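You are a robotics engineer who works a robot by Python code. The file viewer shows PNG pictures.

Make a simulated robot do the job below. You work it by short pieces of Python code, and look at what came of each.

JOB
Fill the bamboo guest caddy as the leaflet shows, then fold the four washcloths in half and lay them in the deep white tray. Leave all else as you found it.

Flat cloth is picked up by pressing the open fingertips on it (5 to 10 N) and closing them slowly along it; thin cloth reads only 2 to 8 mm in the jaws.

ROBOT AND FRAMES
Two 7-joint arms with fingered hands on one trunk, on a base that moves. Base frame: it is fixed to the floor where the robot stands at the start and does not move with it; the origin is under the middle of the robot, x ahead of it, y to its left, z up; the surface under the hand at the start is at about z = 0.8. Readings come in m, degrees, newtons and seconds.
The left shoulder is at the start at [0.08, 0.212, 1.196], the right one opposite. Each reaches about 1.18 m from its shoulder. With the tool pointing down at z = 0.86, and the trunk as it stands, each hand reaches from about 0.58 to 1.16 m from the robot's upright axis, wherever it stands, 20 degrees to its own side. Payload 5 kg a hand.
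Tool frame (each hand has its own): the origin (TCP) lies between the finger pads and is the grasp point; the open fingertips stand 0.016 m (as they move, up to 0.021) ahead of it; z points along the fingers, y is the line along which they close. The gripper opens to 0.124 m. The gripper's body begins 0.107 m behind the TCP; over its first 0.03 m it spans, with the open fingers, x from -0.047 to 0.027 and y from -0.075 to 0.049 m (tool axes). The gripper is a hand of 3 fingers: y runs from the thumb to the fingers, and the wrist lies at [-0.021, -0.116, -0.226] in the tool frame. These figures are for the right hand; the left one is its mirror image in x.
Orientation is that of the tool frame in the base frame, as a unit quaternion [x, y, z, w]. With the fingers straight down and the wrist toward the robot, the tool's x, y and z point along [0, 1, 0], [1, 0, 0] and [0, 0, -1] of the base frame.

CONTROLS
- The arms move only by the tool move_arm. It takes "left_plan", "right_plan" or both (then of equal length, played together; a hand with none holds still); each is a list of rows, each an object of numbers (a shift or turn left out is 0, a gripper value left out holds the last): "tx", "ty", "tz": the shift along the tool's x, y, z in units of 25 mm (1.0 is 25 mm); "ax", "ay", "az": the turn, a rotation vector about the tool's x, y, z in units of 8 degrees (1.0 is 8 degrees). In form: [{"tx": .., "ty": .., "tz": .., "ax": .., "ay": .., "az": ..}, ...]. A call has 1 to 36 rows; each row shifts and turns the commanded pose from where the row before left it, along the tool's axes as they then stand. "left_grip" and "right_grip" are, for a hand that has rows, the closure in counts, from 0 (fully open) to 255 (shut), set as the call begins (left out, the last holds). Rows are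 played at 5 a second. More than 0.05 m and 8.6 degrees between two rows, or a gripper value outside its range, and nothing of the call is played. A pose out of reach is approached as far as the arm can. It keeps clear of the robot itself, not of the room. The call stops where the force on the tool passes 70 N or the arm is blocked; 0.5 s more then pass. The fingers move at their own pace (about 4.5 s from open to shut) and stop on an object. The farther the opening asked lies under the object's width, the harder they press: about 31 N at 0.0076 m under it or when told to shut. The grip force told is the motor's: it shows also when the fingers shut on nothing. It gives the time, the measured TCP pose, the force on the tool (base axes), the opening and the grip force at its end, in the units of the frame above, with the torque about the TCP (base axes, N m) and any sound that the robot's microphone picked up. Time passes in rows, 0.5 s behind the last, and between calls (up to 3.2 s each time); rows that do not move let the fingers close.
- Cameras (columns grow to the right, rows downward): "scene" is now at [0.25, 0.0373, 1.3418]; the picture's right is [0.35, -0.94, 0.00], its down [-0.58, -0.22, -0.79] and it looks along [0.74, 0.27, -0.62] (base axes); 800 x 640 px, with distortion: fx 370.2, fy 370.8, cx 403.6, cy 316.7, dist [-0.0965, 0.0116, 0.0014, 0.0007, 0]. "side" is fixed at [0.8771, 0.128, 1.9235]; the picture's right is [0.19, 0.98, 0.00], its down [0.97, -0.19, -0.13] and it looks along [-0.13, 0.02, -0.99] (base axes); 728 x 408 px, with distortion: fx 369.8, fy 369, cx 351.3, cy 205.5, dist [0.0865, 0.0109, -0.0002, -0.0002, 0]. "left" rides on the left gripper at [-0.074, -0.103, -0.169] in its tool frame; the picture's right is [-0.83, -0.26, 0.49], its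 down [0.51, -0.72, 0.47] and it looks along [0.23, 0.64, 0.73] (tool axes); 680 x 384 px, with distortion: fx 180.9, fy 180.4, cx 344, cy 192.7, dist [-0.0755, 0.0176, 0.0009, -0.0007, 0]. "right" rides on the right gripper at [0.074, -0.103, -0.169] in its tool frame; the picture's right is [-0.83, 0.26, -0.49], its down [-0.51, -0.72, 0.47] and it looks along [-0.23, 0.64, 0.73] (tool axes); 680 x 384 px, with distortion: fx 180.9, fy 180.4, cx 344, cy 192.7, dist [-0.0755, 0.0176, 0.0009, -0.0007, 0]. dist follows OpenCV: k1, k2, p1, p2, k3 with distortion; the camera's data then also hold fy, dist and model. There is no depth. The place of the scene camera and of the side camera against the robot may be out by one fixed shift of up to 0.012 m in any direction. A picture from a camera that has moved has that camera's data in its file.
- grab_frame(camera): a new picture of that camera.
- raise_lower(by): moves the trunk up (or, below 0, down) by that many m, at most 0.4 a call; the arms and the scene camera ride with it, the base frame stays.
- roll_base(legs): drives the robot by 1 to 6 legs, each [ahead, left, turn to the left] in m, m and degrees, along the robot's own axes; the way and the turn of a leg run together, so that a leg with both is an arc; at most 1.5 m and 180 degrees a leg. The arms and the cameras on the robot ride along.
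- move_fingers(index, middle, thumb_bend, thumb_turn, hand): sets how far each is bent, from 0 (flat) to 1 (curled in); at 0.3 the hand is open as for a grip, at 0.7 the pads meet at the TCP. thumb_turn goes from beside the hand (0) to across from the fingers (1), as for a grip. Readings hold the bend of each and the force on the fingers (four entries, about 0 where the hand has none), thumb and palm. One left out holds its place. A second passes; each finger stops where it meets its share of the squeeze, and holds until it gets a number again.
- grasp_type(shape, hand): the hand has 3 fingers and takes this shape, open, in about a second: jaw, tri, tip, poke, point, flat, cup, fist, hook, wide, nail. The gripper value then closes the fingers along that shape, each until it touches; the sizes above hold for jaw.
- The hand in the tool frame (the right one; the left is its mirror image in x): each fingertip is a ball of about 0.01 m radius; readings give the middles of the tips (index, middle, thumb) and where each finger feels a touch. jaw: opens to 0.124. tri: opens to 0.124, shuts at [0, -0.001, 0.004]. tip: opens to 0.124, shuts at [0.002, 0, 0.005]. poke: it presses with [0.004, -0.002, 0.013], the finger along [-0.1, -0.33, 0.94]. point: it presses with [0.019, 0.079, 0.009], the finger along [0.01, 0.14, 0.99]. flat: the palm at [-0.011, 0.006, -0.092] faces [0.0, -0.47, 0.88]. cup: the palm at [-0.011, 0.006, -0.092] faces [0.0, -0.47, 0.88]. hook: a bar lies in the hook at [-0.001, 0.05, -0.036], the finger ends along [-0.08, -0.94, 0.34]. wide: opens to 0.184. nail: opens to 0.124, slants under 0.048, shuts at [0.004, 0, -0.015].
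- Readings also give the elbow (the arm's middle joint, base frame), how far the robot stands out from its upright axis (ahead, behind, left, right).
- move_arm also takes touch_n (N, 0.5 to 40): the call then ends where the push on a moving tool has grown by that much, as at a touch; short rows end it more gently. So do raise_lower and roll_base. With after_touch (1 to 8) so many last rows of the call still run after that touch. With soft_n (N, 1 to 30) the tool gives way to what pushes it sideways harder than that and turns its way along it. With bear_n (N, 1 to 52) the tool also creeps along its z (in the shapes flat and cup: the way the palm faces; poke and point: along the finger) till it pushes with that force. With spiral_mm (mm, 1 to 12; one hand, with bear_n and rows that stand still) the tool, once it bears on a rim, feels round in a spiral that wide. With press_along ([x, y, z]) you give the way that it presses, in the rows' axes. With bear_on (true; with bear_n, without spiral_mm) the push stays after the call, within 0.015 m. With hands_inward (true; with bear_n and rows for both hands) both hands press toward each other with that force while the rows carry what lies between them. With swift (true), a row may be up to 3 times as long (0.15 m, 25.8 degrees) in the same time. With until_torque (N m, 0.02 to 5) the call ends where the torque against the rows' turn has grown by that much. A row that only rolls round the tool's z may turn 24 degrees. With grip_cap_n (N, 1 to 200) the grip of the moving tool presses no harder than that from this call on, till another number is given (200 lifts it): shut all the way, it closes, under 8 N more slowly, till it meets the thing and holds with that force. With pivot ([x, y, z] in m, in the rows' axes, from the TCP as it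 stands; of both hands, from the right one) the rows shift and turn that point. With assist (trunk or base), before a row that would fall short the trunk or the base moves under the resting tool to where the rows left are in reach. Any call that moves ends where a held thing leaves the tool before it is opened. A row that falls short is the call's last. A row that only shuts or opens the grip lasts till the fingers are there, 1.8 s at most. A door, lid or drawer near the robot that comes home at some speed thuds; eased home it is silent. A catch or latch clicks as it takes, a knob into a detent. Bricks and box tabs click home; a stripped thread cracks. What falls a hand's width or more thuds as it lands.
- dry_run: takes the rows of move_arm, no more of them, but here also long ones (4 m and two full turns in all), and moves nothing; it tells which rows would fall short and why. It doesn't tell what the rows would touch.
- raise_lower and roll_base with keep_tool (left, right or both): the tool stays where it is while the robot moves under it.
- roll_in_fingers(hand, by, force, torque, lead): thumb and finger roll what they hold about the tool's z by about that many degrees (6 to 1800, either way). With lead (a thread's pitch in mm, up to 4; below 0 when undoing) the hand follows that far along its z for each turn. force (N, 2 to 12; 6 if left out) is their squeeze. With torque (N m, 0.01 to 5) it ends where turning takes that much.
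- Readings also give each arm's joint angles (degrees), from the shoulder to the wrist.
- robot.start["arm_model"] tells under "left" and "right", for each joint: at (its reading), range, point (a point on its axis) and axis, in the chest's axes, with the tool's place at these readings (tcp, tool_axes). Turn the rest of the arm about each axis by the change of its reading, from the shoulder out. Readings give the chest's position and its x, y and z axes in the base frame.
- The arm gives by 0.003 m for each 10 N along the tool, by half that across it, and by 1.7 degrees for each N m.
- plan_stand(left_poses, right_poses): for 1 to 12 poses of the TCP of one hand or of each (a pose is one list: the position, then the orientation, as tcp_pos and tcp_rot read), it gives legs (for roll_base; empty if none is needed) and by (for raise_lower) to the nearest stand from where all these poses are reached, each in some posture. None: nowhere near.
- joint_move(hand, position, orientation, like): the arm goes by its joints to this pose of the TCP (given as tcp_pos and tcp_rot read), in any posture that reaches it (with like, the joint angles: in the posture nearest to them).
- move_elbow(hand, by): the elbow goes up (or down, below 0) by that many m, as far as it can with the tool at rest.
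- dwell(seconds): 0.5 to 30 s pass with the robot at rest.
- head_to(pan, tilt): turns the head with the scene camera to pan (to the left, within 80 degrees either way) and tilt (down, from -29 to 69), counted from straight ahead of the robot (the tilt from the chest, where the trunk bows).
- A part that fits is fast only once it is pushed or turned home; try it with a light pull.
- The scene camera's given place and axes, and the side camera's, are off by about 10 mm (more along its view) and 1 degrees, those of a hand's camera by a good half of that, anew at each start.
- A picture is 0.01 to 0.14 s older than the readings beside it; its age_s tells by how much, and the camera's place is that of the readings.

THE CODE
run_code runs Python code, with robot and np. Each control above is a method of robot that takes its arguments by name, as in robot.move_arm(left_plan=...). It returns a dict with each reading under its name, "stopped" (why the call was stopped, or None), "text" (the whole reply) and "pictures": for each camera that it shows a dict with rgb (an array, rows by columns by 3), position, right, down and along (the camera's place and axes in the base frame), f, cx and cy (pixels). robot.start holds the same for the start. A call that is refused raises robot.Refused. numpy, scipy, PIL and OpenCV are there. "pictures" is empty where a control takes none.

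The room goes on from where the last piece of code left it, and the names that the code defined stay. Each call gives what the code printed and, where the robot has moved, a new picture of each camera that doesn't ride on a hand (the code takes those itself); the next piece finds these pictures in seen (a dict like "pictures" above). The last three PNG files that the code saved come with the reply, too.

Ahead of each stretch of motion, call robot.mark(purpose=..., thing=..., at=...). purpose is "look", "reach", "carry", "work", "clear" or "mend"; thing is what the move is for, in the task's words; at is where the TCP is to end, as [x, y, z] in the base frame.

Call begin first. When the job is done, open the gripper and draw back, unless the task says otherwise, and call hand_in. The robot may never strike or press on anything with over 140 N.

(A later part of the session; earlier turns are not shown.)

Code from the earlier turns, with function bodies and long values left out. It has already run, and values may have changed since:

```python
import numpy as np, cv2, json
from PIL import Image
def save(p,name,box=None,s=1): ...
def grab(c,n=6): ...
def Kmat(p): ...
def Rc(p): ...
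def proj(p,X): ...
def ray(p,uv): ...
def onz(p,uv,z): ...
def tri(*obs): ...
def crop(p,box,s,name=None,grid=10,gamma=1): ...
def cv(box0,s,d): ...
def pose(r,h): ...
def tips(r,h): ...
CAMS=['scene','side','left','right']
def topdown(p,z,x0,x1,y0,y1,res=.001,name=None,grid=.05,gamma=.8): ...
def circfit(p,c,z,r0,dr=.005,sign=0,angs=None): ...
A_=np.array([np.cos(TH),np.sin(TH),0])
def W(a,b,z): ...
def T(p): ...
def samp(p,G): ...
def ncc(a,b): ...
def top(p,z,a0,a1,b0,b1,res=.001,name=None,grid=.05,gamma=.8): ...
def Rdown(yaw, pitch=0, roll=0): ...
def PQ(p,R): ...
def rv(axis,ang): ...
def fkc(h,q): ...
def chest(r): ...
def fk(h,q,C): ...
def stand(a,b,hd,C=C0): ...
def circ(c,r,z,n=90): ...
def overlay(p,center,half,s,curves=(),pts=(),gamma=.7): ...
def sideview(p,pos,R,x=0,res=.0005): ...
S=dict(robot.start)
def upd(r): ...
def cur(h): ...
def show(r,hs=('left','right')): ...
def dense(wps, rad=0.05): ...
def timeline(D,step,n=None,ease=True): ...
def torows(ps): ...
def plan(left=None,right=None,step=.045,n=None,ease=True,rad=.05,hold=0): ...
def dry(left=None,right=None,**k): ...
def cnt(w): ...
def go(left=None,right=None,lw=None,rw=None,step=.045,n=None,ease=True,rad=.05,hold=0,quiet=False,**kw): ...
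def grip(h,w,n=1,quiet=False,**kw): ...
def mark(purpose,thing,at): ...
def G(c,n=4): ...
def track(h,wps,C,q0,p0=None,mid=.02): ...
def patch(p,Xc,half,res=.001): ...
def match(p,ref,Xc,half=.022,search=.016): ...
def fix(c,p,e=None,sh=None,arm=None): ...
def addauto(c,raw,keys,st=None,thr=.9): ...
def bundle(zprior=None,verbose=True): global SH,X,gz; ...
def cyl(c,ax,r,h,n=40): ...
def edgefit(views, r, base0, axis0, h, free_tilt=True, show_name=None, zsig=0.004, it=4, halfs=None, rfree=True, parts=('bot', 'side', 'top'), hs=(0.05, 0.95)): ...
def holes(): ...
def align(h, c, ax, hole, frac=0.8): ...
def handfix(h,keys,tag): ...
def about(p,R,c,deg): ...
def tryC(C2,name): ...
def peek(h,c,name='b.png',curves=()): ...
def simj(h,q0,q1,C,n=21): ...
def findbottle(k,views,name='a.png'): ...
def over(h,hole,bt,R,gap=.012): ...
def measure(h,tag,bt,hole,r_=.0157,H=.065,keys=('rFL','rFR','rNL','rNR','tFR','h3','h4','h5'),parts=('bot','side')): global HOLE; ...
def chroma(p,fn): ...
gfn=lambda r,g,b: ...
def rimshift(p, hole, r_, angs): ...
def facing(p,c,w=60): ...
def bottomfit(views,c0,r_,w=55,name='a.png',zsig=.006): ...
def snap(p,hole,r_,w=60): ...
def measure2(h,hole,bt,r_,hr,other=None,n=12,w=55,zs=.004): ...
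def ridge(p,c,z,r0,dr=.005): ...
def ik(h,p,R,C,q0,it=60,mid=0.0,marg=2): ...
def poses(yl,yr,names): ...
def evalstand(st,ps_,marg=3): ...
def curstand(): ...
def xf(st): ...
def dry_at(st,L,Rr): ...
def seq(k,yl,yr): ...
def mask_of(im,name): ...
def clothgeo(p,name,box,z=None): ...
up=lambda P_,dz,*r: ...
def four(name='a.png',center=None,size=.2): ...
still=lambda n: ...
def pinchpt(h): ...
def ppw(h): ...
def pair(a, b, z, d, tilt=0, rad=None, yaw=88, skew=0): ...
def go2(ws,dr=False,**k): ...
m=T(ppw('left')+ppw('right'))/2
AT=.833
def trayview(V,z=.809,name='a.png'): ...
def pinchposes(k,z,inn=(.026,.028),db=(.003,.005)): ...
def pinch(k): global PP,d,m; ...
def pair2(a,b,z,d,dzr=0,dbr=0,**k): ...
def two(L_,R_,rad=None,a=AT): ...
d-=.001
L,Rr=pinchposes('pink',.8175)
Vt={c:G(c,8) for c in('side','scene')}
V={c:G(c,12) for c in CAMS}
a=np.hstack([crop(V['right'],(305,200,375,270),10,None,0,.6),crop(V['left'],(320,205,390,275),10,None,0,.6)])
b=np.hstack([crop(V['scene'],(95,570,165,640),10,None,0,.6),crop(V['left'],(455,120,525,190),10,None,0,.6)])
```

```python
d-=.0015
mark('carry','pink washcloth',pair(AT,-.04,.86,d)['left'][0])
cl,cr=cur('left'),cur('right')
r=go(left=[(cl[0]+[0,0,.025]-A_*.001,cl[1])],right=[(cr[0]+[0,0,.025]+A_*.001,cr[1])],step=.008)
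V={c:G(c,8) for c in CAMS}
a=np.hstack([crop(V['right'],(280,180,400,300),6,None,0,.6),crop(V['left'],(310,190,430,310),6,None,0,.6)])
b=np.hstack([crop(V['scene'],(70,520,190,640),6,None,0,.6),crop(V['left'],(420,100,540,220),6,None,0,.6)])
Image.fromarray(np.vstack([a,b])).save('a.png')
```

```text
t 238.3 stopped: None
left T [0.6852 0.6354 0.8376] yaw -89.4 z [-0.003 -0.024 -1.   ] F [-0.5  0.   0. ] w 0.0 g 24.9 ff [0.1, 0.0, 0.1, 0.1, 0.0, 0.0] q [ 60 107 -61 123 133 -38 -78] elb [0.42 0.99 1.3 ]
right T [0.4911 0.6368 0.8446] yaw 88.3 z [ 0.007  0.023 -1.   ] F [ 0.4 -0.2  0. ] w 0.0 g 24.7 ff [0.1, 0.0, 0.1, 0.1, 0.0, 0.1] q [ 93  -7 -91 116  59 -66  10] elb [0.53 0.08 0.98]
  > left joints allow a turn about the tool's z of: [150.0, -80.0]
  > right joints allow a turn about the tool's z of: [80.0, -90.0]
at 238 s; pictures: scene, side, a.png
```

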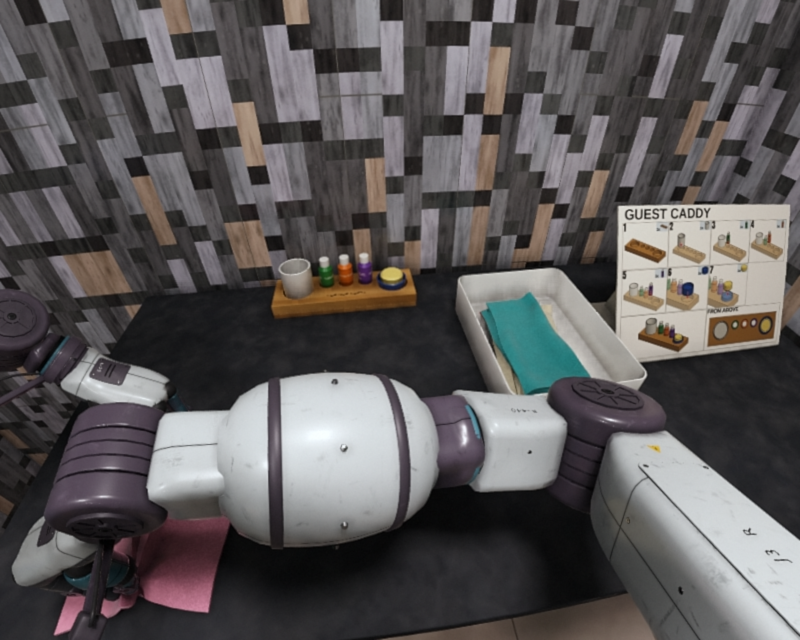

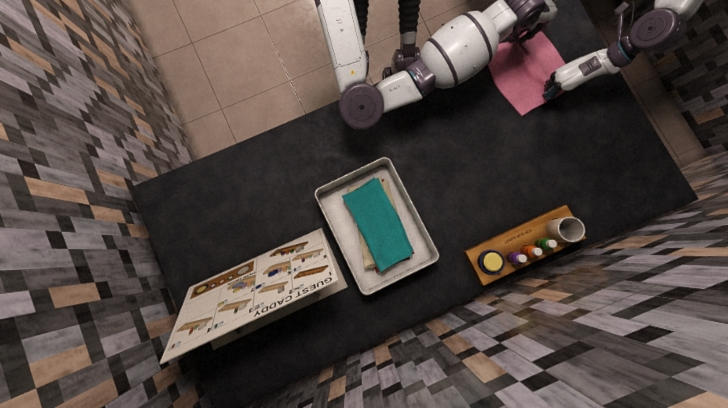

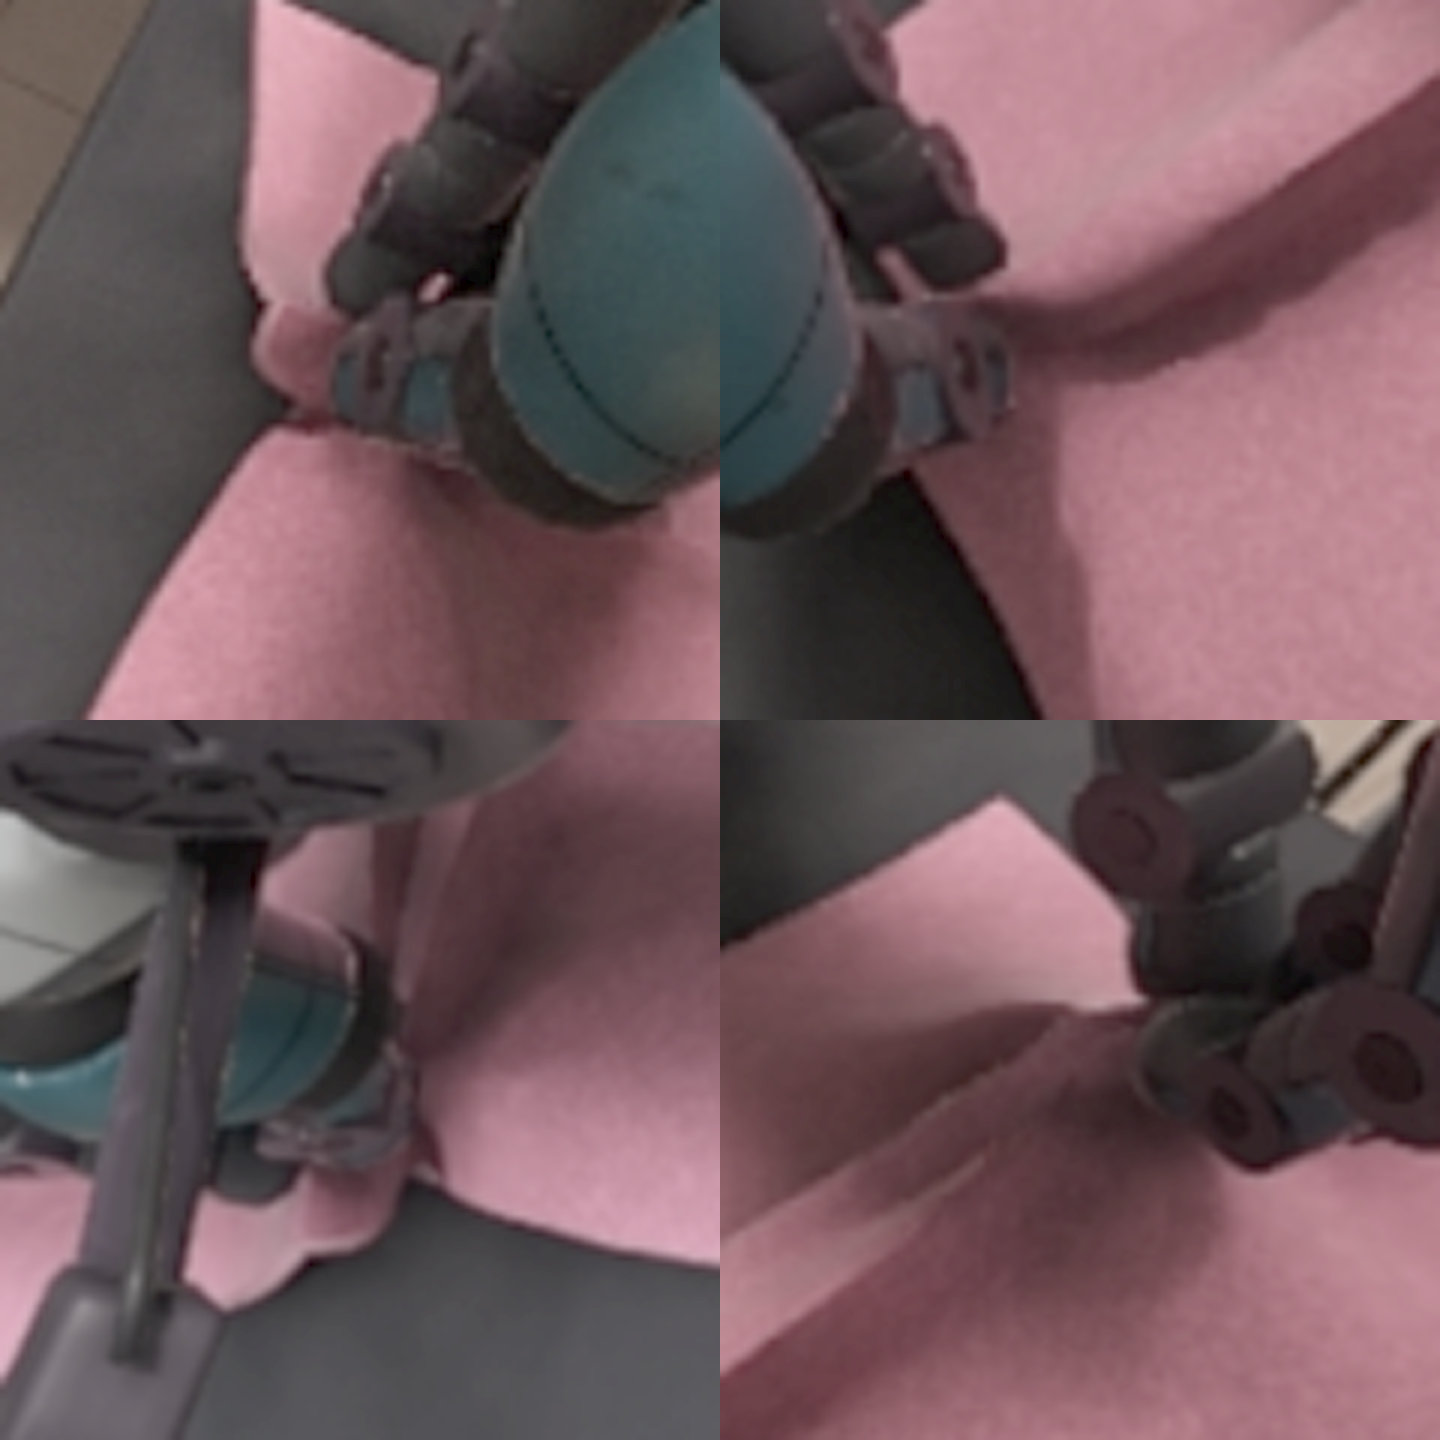

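```python
ws=[pair(m[0]+.004,m[1],.91,d,rad=.03,skew=3),pair(m[0]+.035,m[1]-.015,.965,d,skew=1)]
_=go2(ws,dr=True)
r=go2(ws,step=.016)
V=four('a.png',size=.2)
```

```text
dry 5 rows: every row is in reach
left fingertips at the last pose, as now bent (base frame): [[0.538, 0.771, 0.962], [0.561, 0.778, 0.963], [0.539, 0.793, 0.963]]
right fingertips at the last pose, as now bent (base frame): [[0.346, 0.741, 0.969], [0.368, 0.747, 0.97], [0.359, 0.726, 0.97]]
t 240.9 stopped: None
left T [0.7206 0.6133 0.9666] yaw -87.3 z [-0.003 -0.028 -1.   ] F [-0.  -0.2 -0.2] w 0.0 g 24.3 ff [0.0, 0.0, 0.0, 0.1, 0.0, 0.0] q [ 62 110 -46 123 135 -48 -66] elb [0.4  0.99 1.33]
right T [0.5261 0.6297 0.9749] yaw 89.0 z [-0.002  0.029 -1.   ] F [ 0.5 -0.2 -0.6] w 0.0 g 24.5 ff [0.0, 0.0, 0.0, 0.1, 0.0, 0.0] q [115  -8 -87 114  79 -58  12] elb [0.58 0.07 1.16]
  > left joints allow a turn about the tool's z of: [90.0, -60.0]
  > right joints allow a turn about the tool's z of: [80.0, -80.0]
at 243 s; pictures: scene, side, a.png
```

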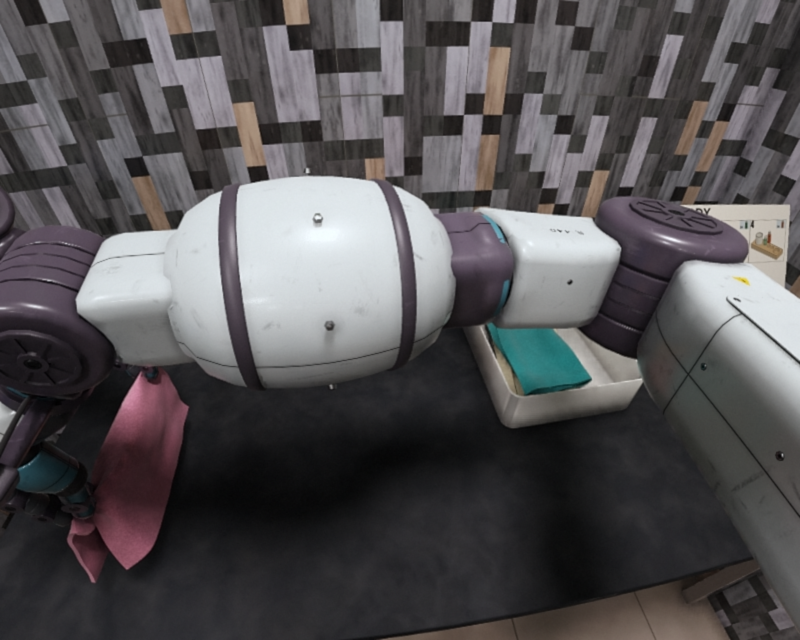

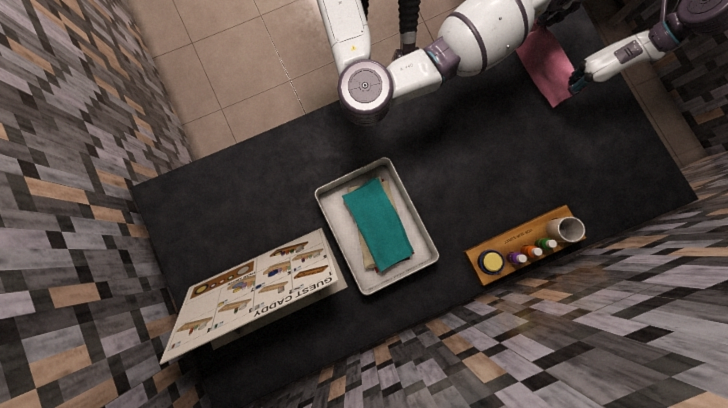

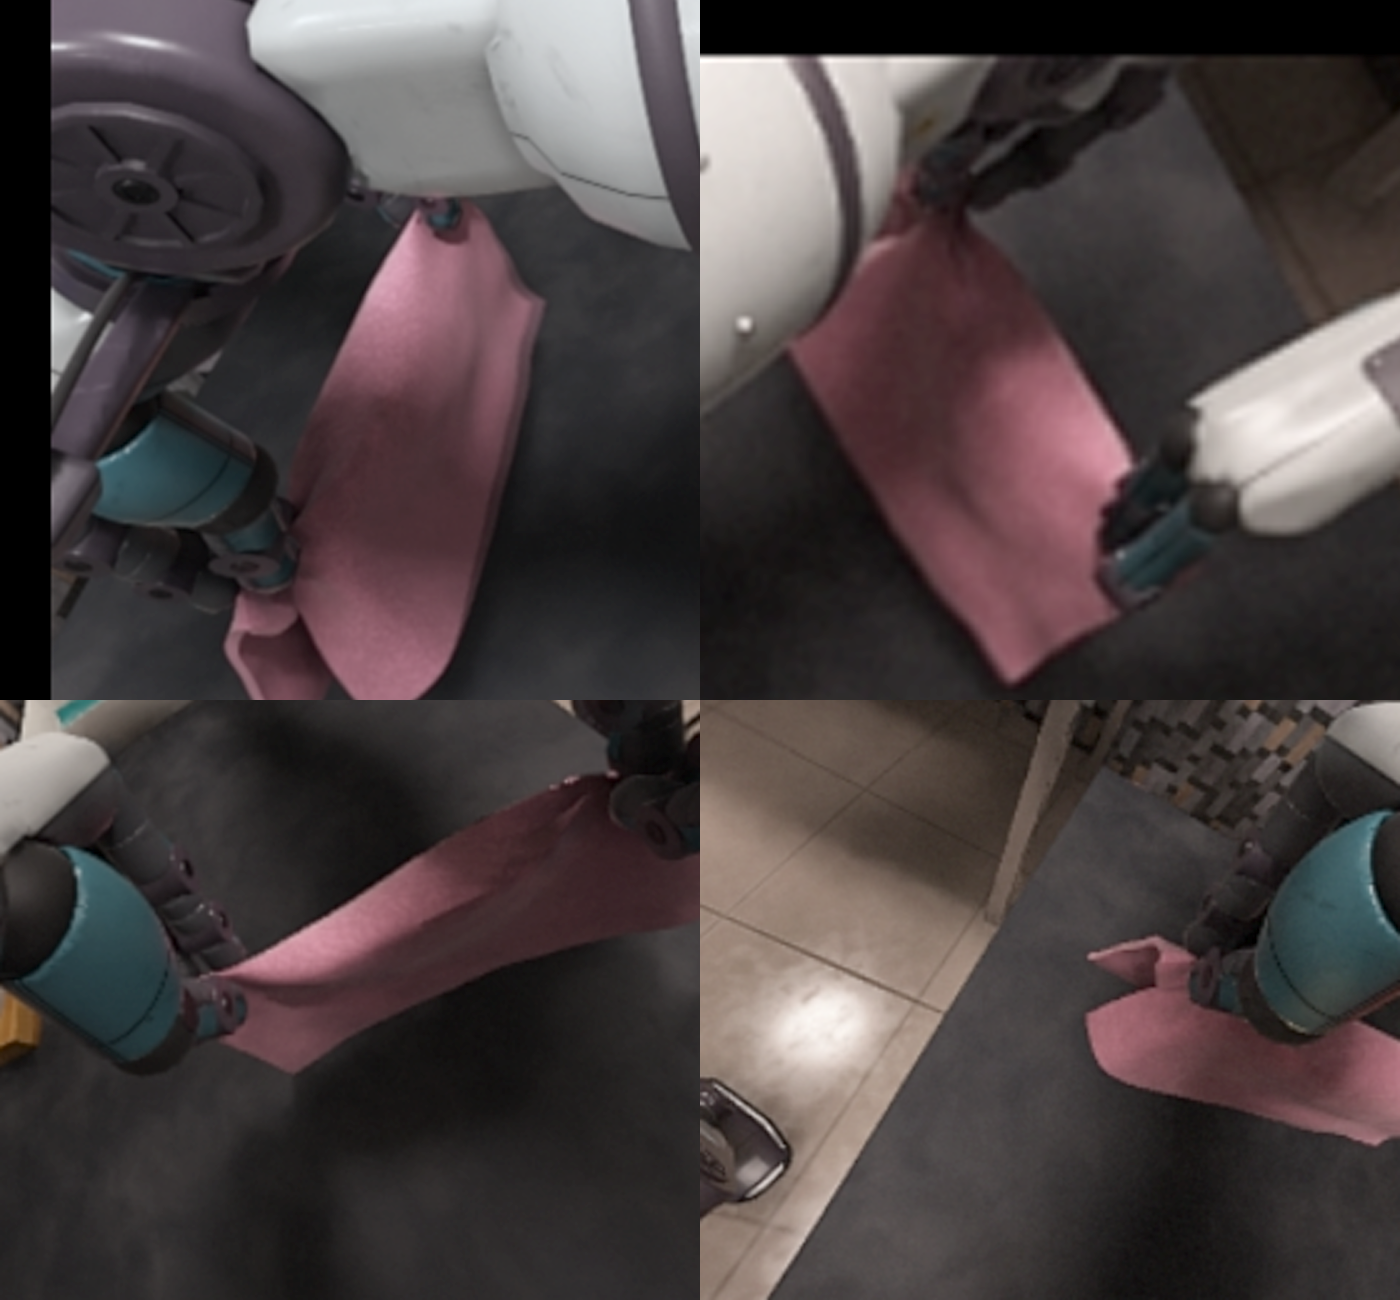

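```python
ws=[pair(.74,.42,1.035,d,rad=.08,skew=1),pair(AT,.068,1.035,d,rad=.03,skew=1),pair(AT,.068,.968,d,skew=0)]
_=go2(ws,dr=True)
r=go2(ws,step=.028)
V=four('a.png',size=.2)
Image.fromarray(np.hstack([crop(V['scene'],(450,250,570,410),4,None,20,.6),crop(V['left'],(320,200,440,360),4,None,20,.6),crop(V['right'],(250,190,370,350),4,None,20,.6)])).save('b.png')
```

```text
dry 17 rows: every row is in reach
left fingertips at the last pose, as now bent (base frame): [[0.881, 0.283, 0.966], [0.904, 0.29, 0.967], [0.882, 0.306, 0.966]]
right fingertips at the last pose, as now bent (base frame): [[0.69, 0.257, 0.972], [0.712, 0.263, 0.973], [0.702, 0.243, 0.973]]
t 248.8 stopped: None
left T [0.9316 0.0557 0.9694] yaw -87.9 z [ 0.007 -0.025 -1.   ] F [-0.3 -0.   0. ] w 0.0 g 24.9 ff [0.0, 0.1, 0.0, 0.0, 0.1, 0.0] q [ 96  22 -48  77  74 -78 -24] elb [0.72 0.53 1.03]
right T [0.7394 0.0764 0.9766] yaw 88.2 z [ 0.005  0.023 -1.   ] F [-0.  -0.2  0.2] w 0.0 g 24.4 ff [0.0, 0.0, 0.0, 0.0, 0.0, 0.1] q [108  38 -73  95 113 -78 -56] elb [ 0.37 -0.25  1.13]
  > left joints allow a turn about the tool's z of: [80.0, -120.0]
  > right joints allow a turn about the tool's z of: [210.0, -110.0]
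at 251 s; pictures: scene, side, a.png, b.png
```

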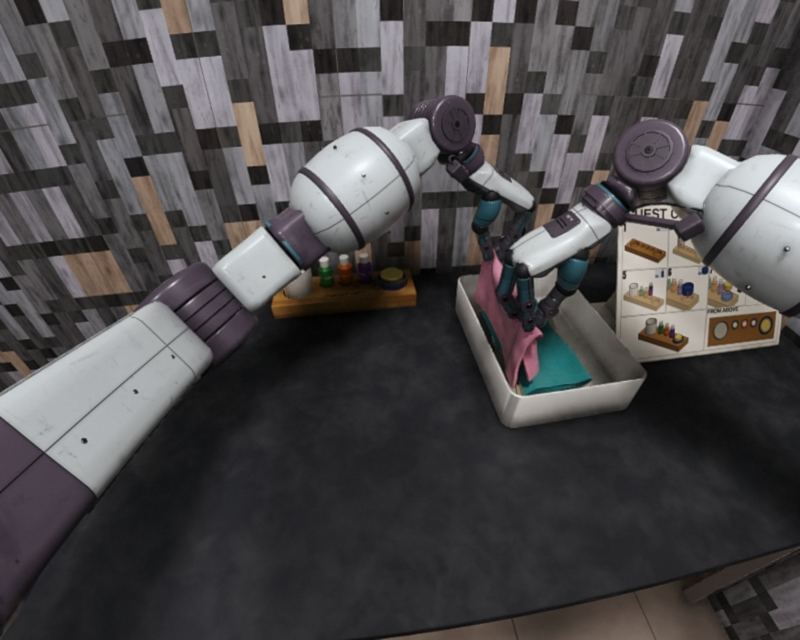

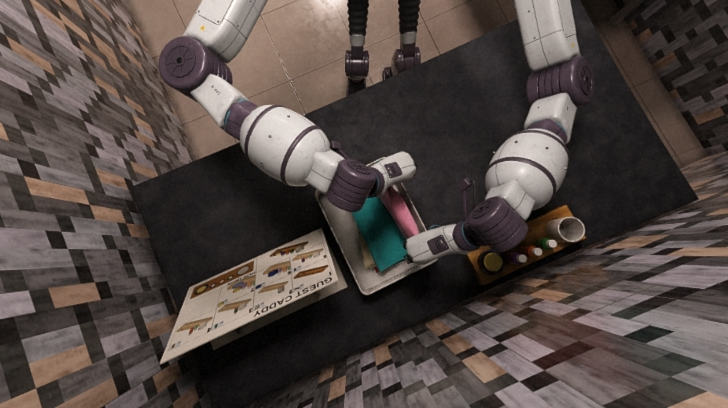

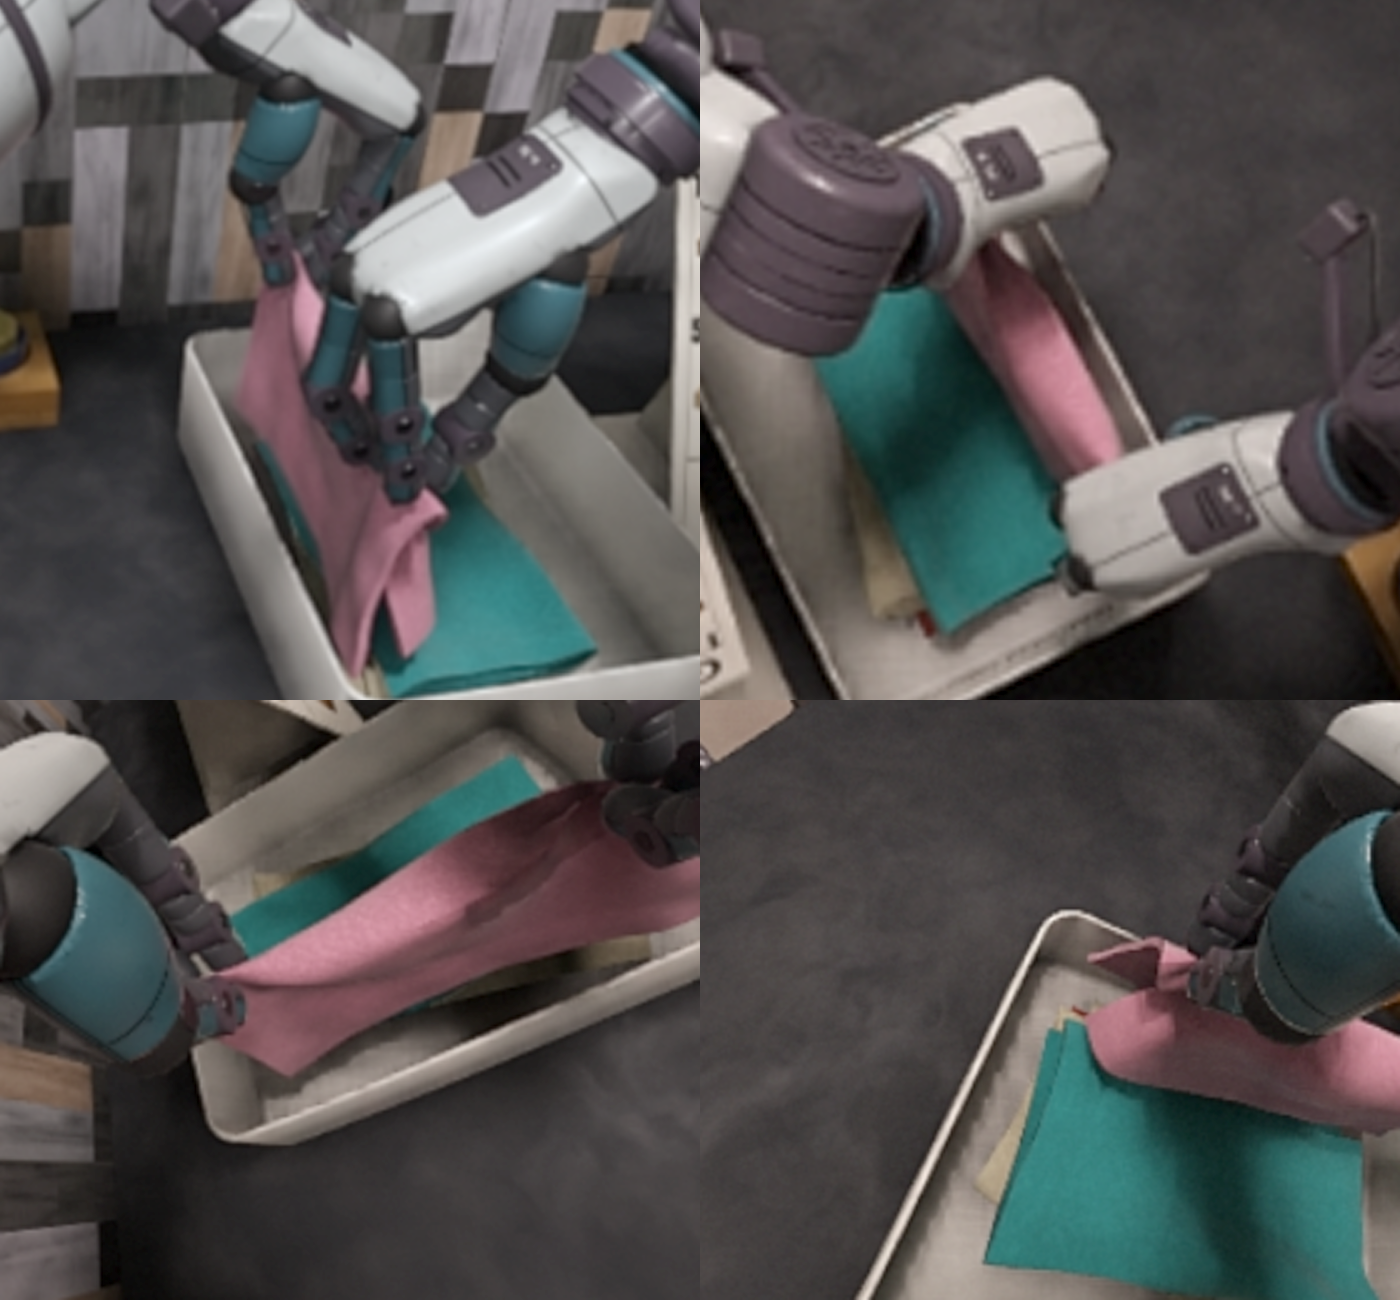

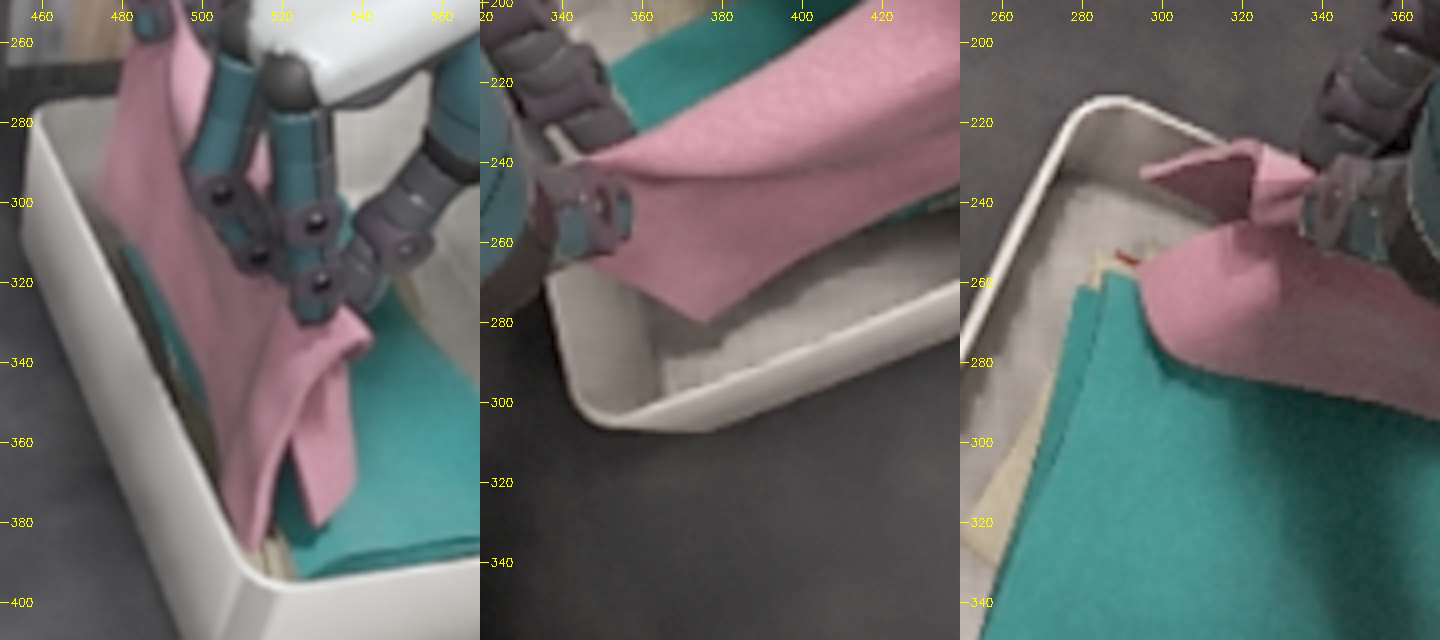

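```python
for nm,a_,b_ in [('near top',('scene',(512,386.5)),('right',(294.5,233))),('near bottom',('scene',(529,381.5)),('right',(294,256))),('far',('scene',(474,301)),('left',(375.5,279.5))),('teal near top corner',('scene',(524,393)),('right',(286,257))),('teal near fold',('scene',(591,378)),('right',(255,355)))]:
    X,e=tri((V[a_[0]],a_[1]),(V[b_[0]],b_[1]));print(nm,T(X),e)
print(T(ppw('left')),T(ppw('right')))
```

```text
near top [0.7014 0.0942 0.866 ] [0.0001, 0.0001]
near bottom [0.7132 0.0614 0.861 ] [0.0021, 0.0021]
far [0.9474 0.0856 0.8474] [0.0, 0.0]
teal near top corner [0.7083 0.0646 0.8353] [0.0001, 0.0001]
teal near fold [ 0.7173 -0.0594  0.8425] [0.0014, 0.0014]
[0.9312 0.068  0.9681] [0.7382 0.0687 0.9675]
at 251 s; pictures: none, as the robot has not moved
```

```python
ws=[two((.056,.945),(.068,.939),.012),two((.004,.895),(.013,.892),.03),two((-.038,.871),(-.033,.871))]
r=go2(ws,step=.014)
V=four('a.png',size=.2); trayview(V,.838,'b.png')
```

```text
t 254.5 stopped: None
left T [ 0.9305 -0.0498  0.8727] yaw -87.9 z [ 0.001 -0.026 -1.   ] F [-0.2  0.1 -0.2] w 0.0 g 25.5 ff [0.1, 0.0, 0.0, 0.1, 0.1, 0.0] q [ 94  11 -51  62  69 -70 -30] elb [0.7  0.43 1.01]
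right T [ 0.7366 -0.0255  0.8806] yaw 88.2 z [-0.005  0.025 -1.   ] F [ 0.4  0.2 -0.2] w 0.0 g 25.0 ff [0.0, 0.0, 0.0, 0.1, 0.0, 0.0] q [102  43 -74  87 113 -79 -71] elb [ 0.33 -0.26  1.09]
  > left joints allow a turn about the tool's z of: [40.0, -110.0]
  > right joints allow a turn about the tool's z of: [220.0, -110.0]
at 254 s; pictures: scene, side, a.png, b.png
```

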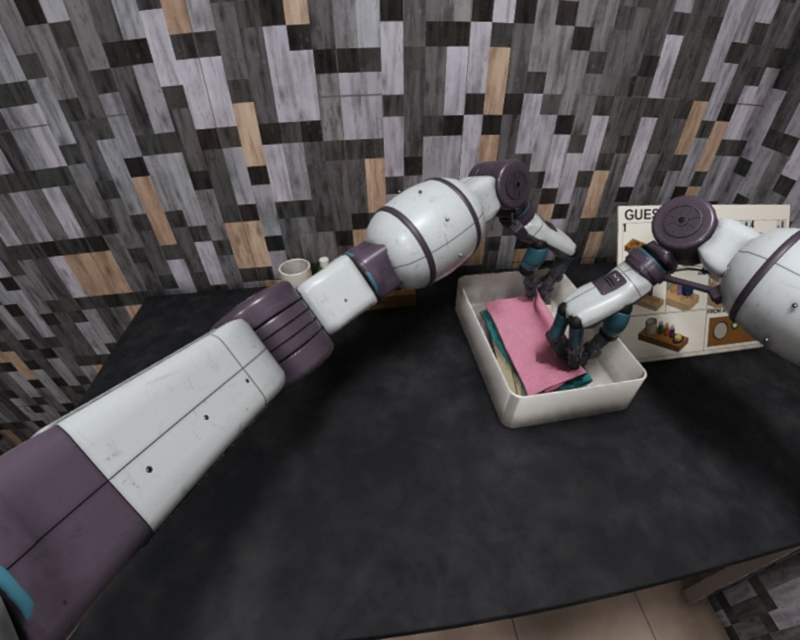

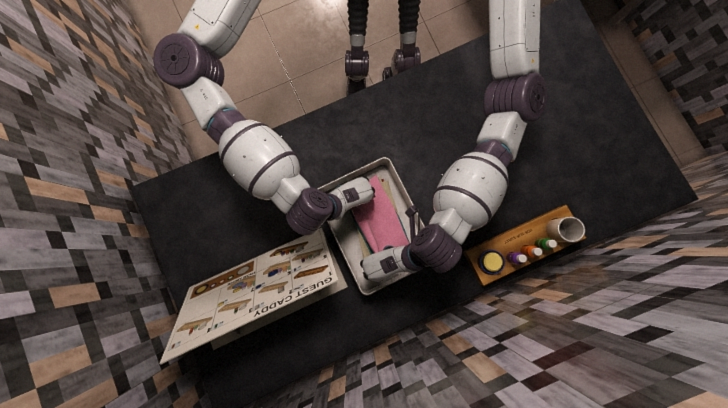

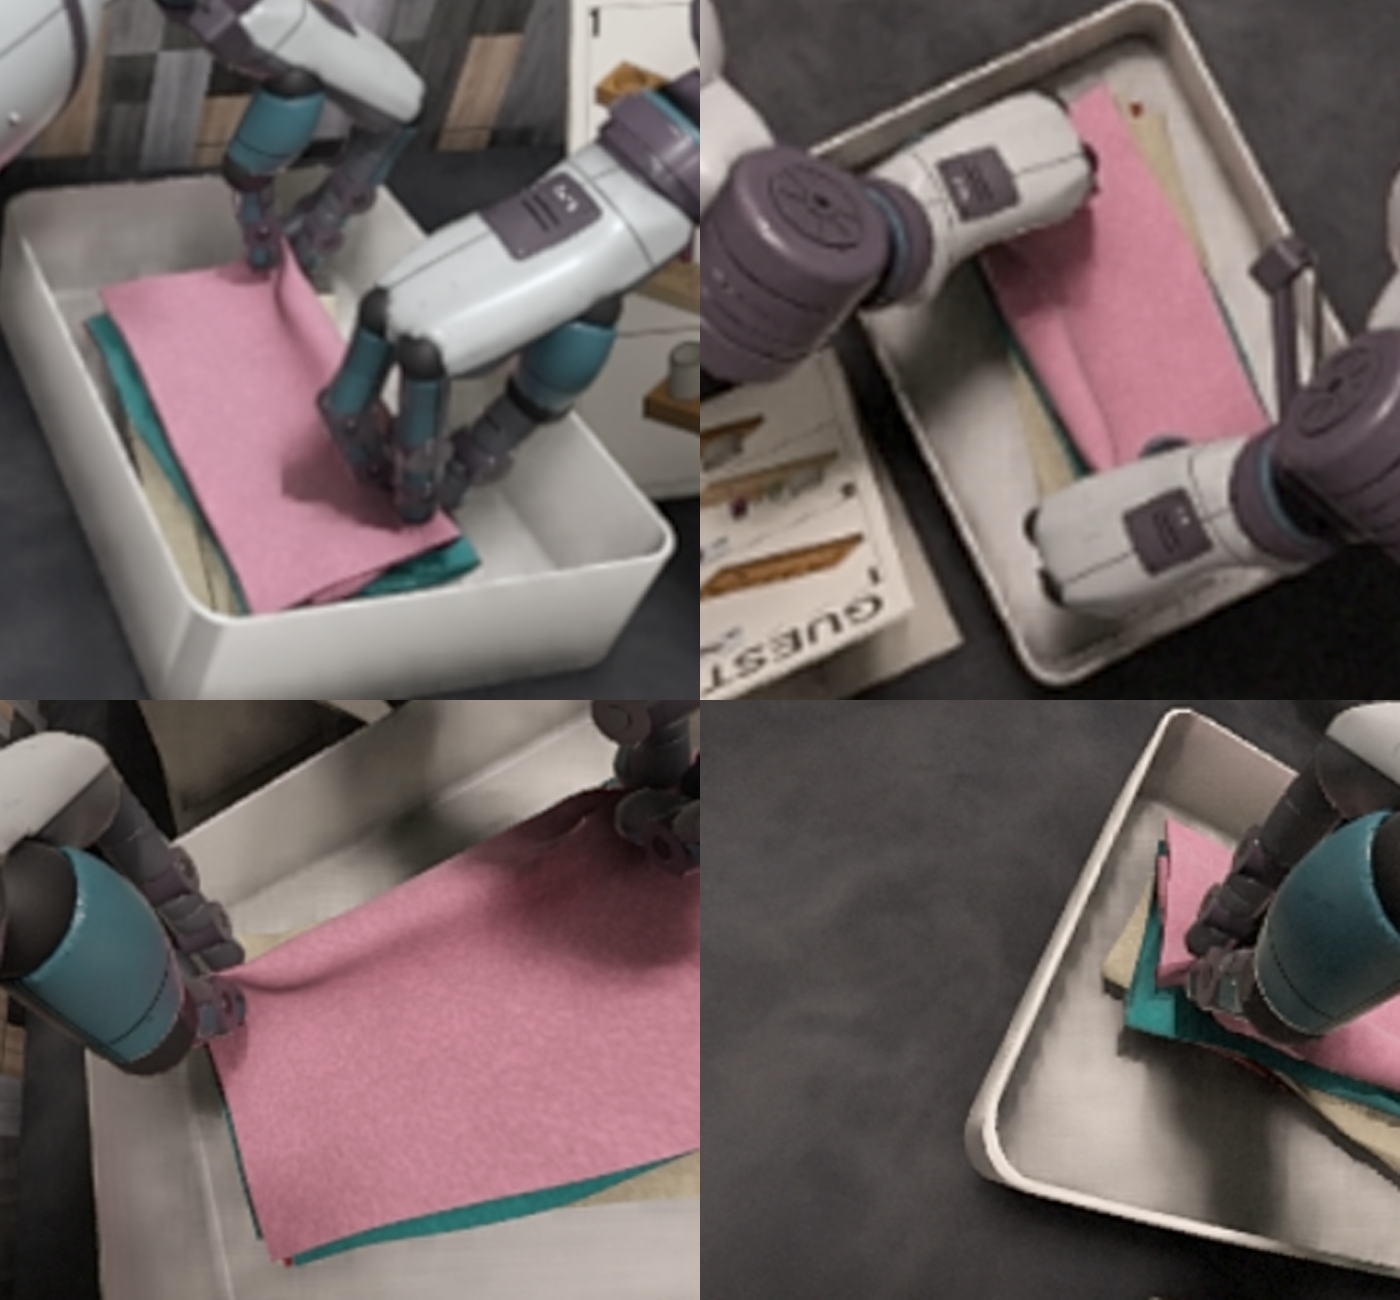

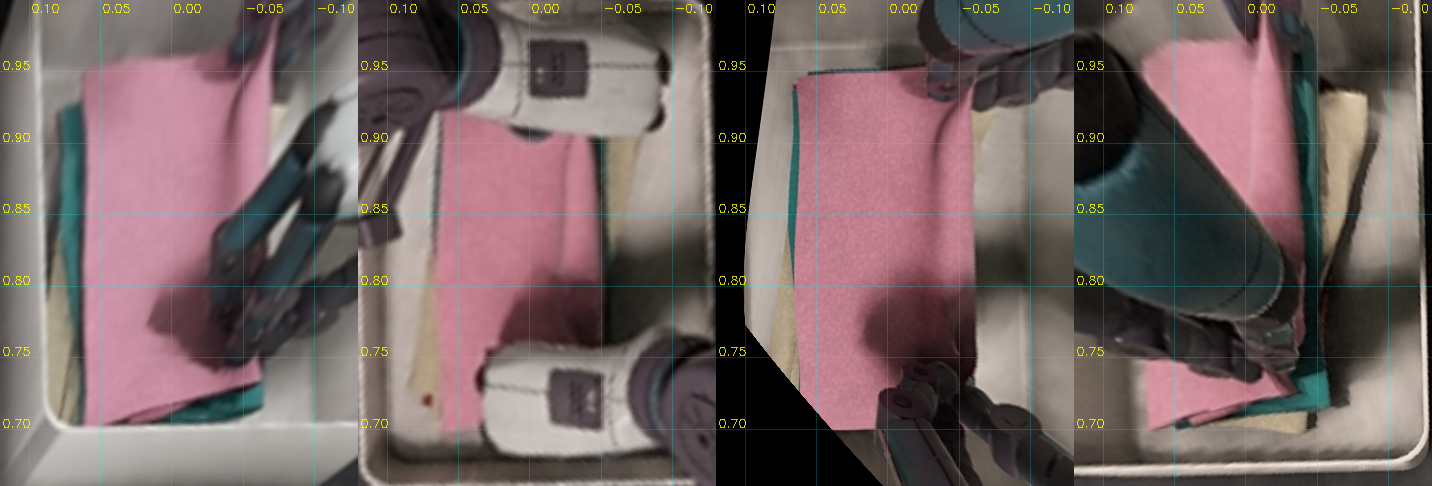

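```python
r=go2([two((-.05,.87),(-.049,.869))],step=.007)
V=four('a.png',size=.2); trayview(V,.84,'b.png')
```

```text
t 255.6 stopped: None
left T [ 0.9313 -0.0623  0.8716] yaw -87.9 z [ 0.001 -0.026 -1.   ] F [-0.   0.2  0.1] w 0.0 g 25.0 ff [0.0, 0.0, 0.1, 0.0, 0.1, 0.1] q [ 95   9 -51  59  69 -69 -30] elb [0.7  0.42 1.01]
right T [ 0.7369 -0.0413  0.8781] yaw 87.8 z [ 0.003  0.024 -1.   ] F [0.6 0.4 0. ] w 0.0 g 25.2 ff [0.1, 0.0, 0.0, 0.0, 0.1, 0.1] q [102  44 -73  86 113 -80 -72] elb [ 0.32 -0.26  1.09]
  > left joints allow a turn about the tool's z of: [40.0, -150.0]
  > right joints allow a turn about the tool's z of: [220.0, -110.0]
at 256 s; pictures: scene, side, a.png, b.png
```

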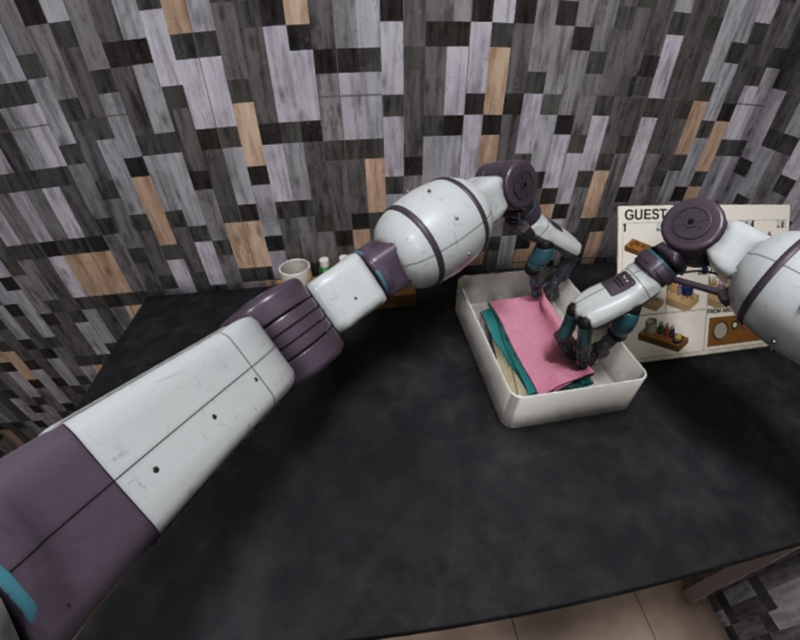

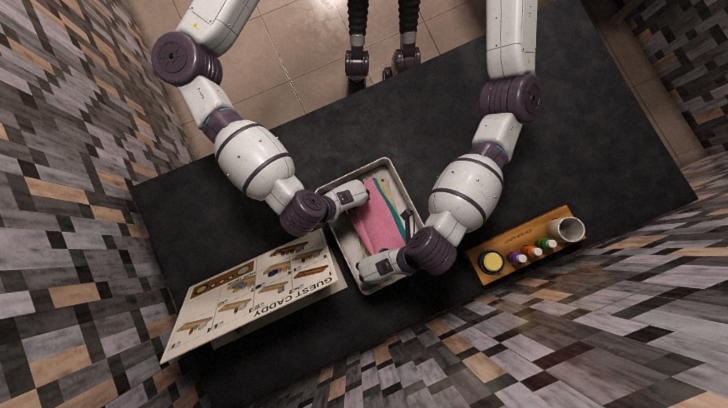

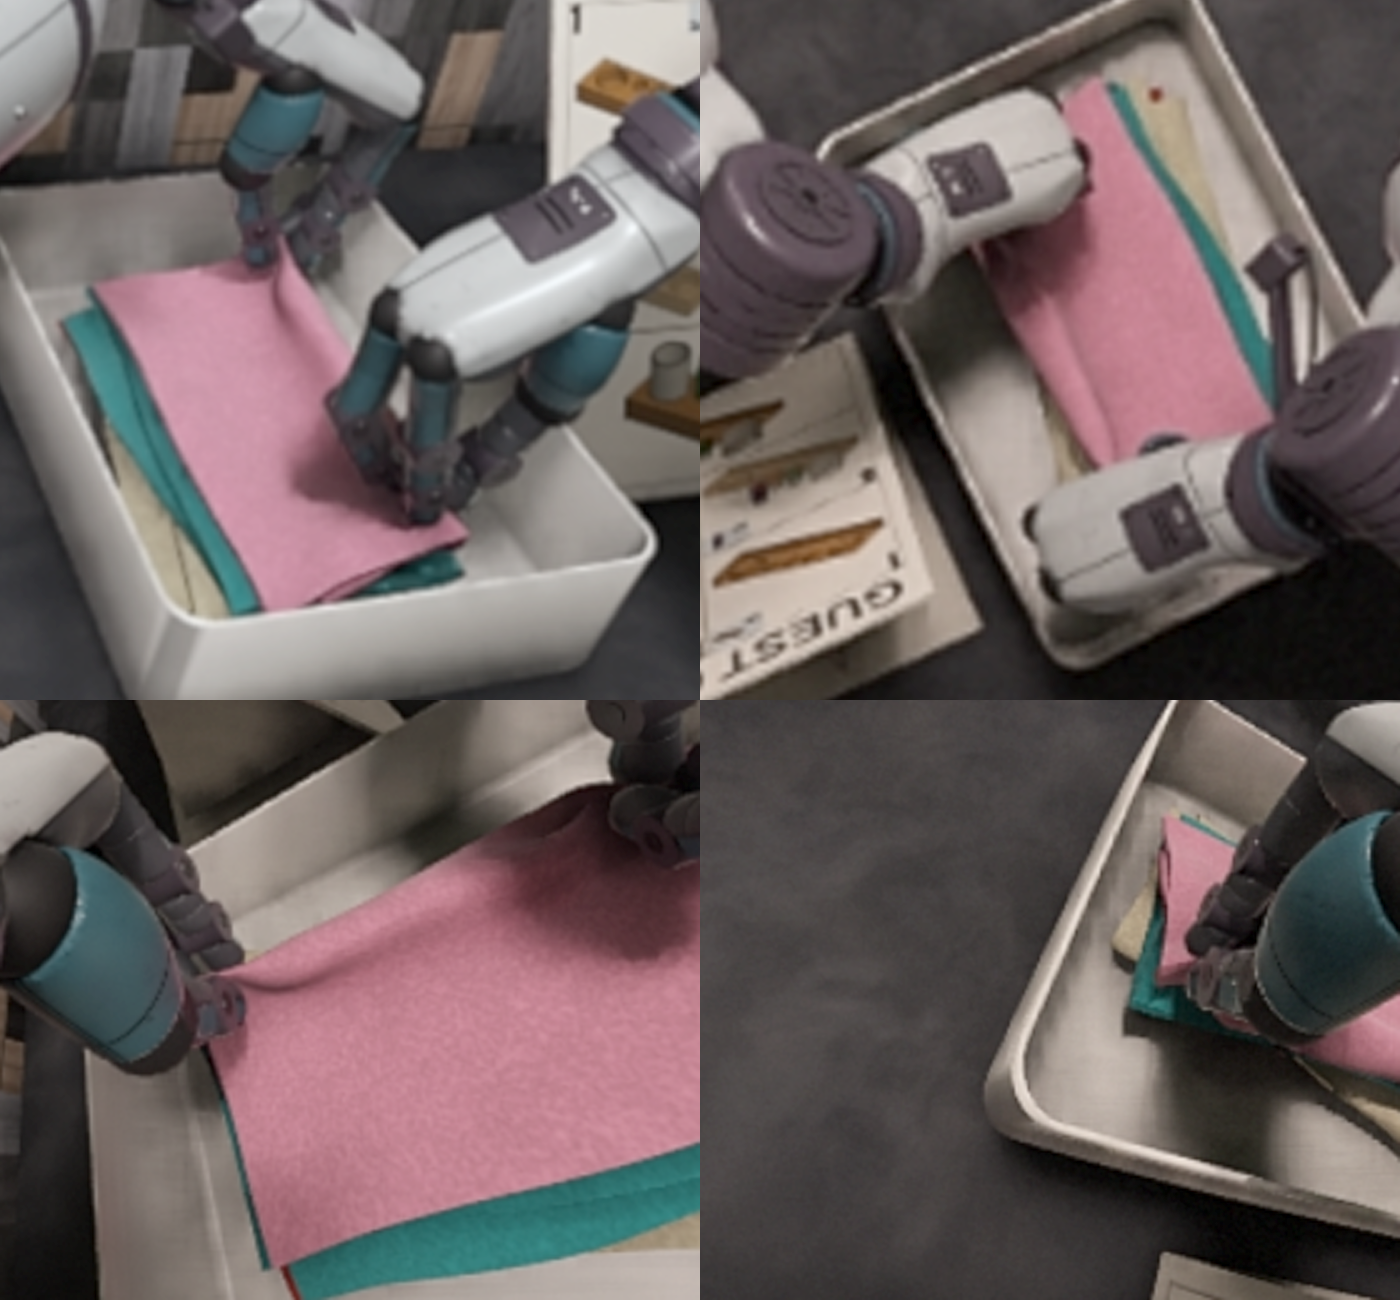

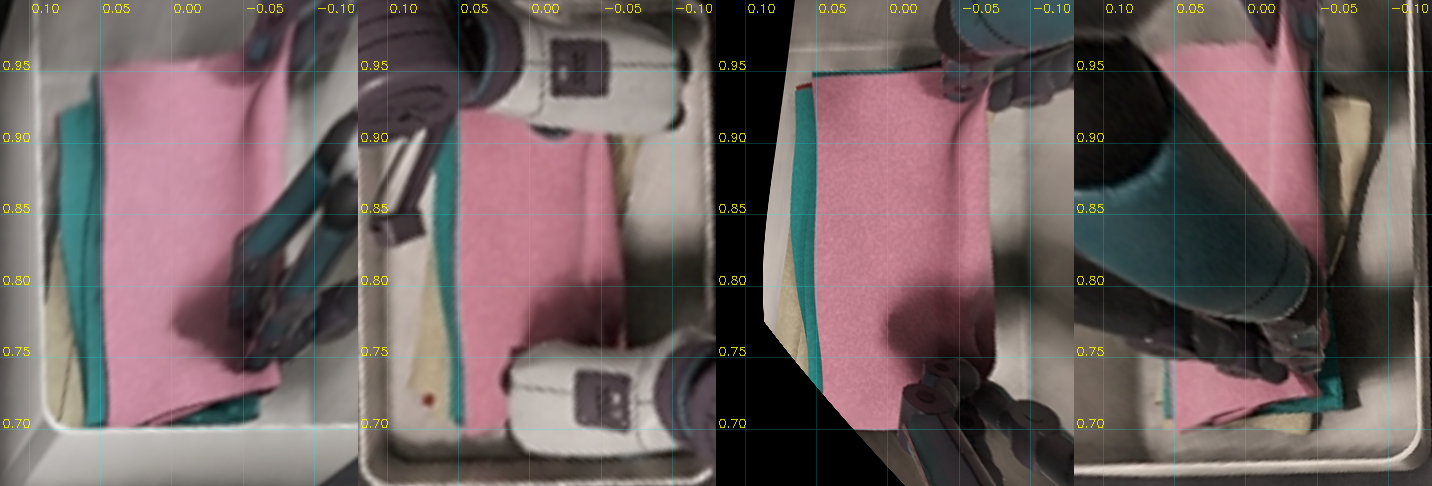

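```python
V={c:G(c,14) for c in CAMS}
a=np.hstack([crop(V['right'],(300,165,370,265),10,None,10,.6),crop(V['left'],(320,255,390,355+0),10,None,10,.6)])
b=crop(V['scene'],(515,360,603,398),16,None,10,.6)[:,:1400]
Image.fromarray(np.vstack([a,b])).save('a.png')
Image.fromarray(np.hstack([crop(V['scene'],(475,285,555,375),8,None,10,.6),crop(V['side'],(345,165,425,255),8,None,10,.6)])).save('b.png')
```

```text
at 256 s; pictures: a.png, b.png
```

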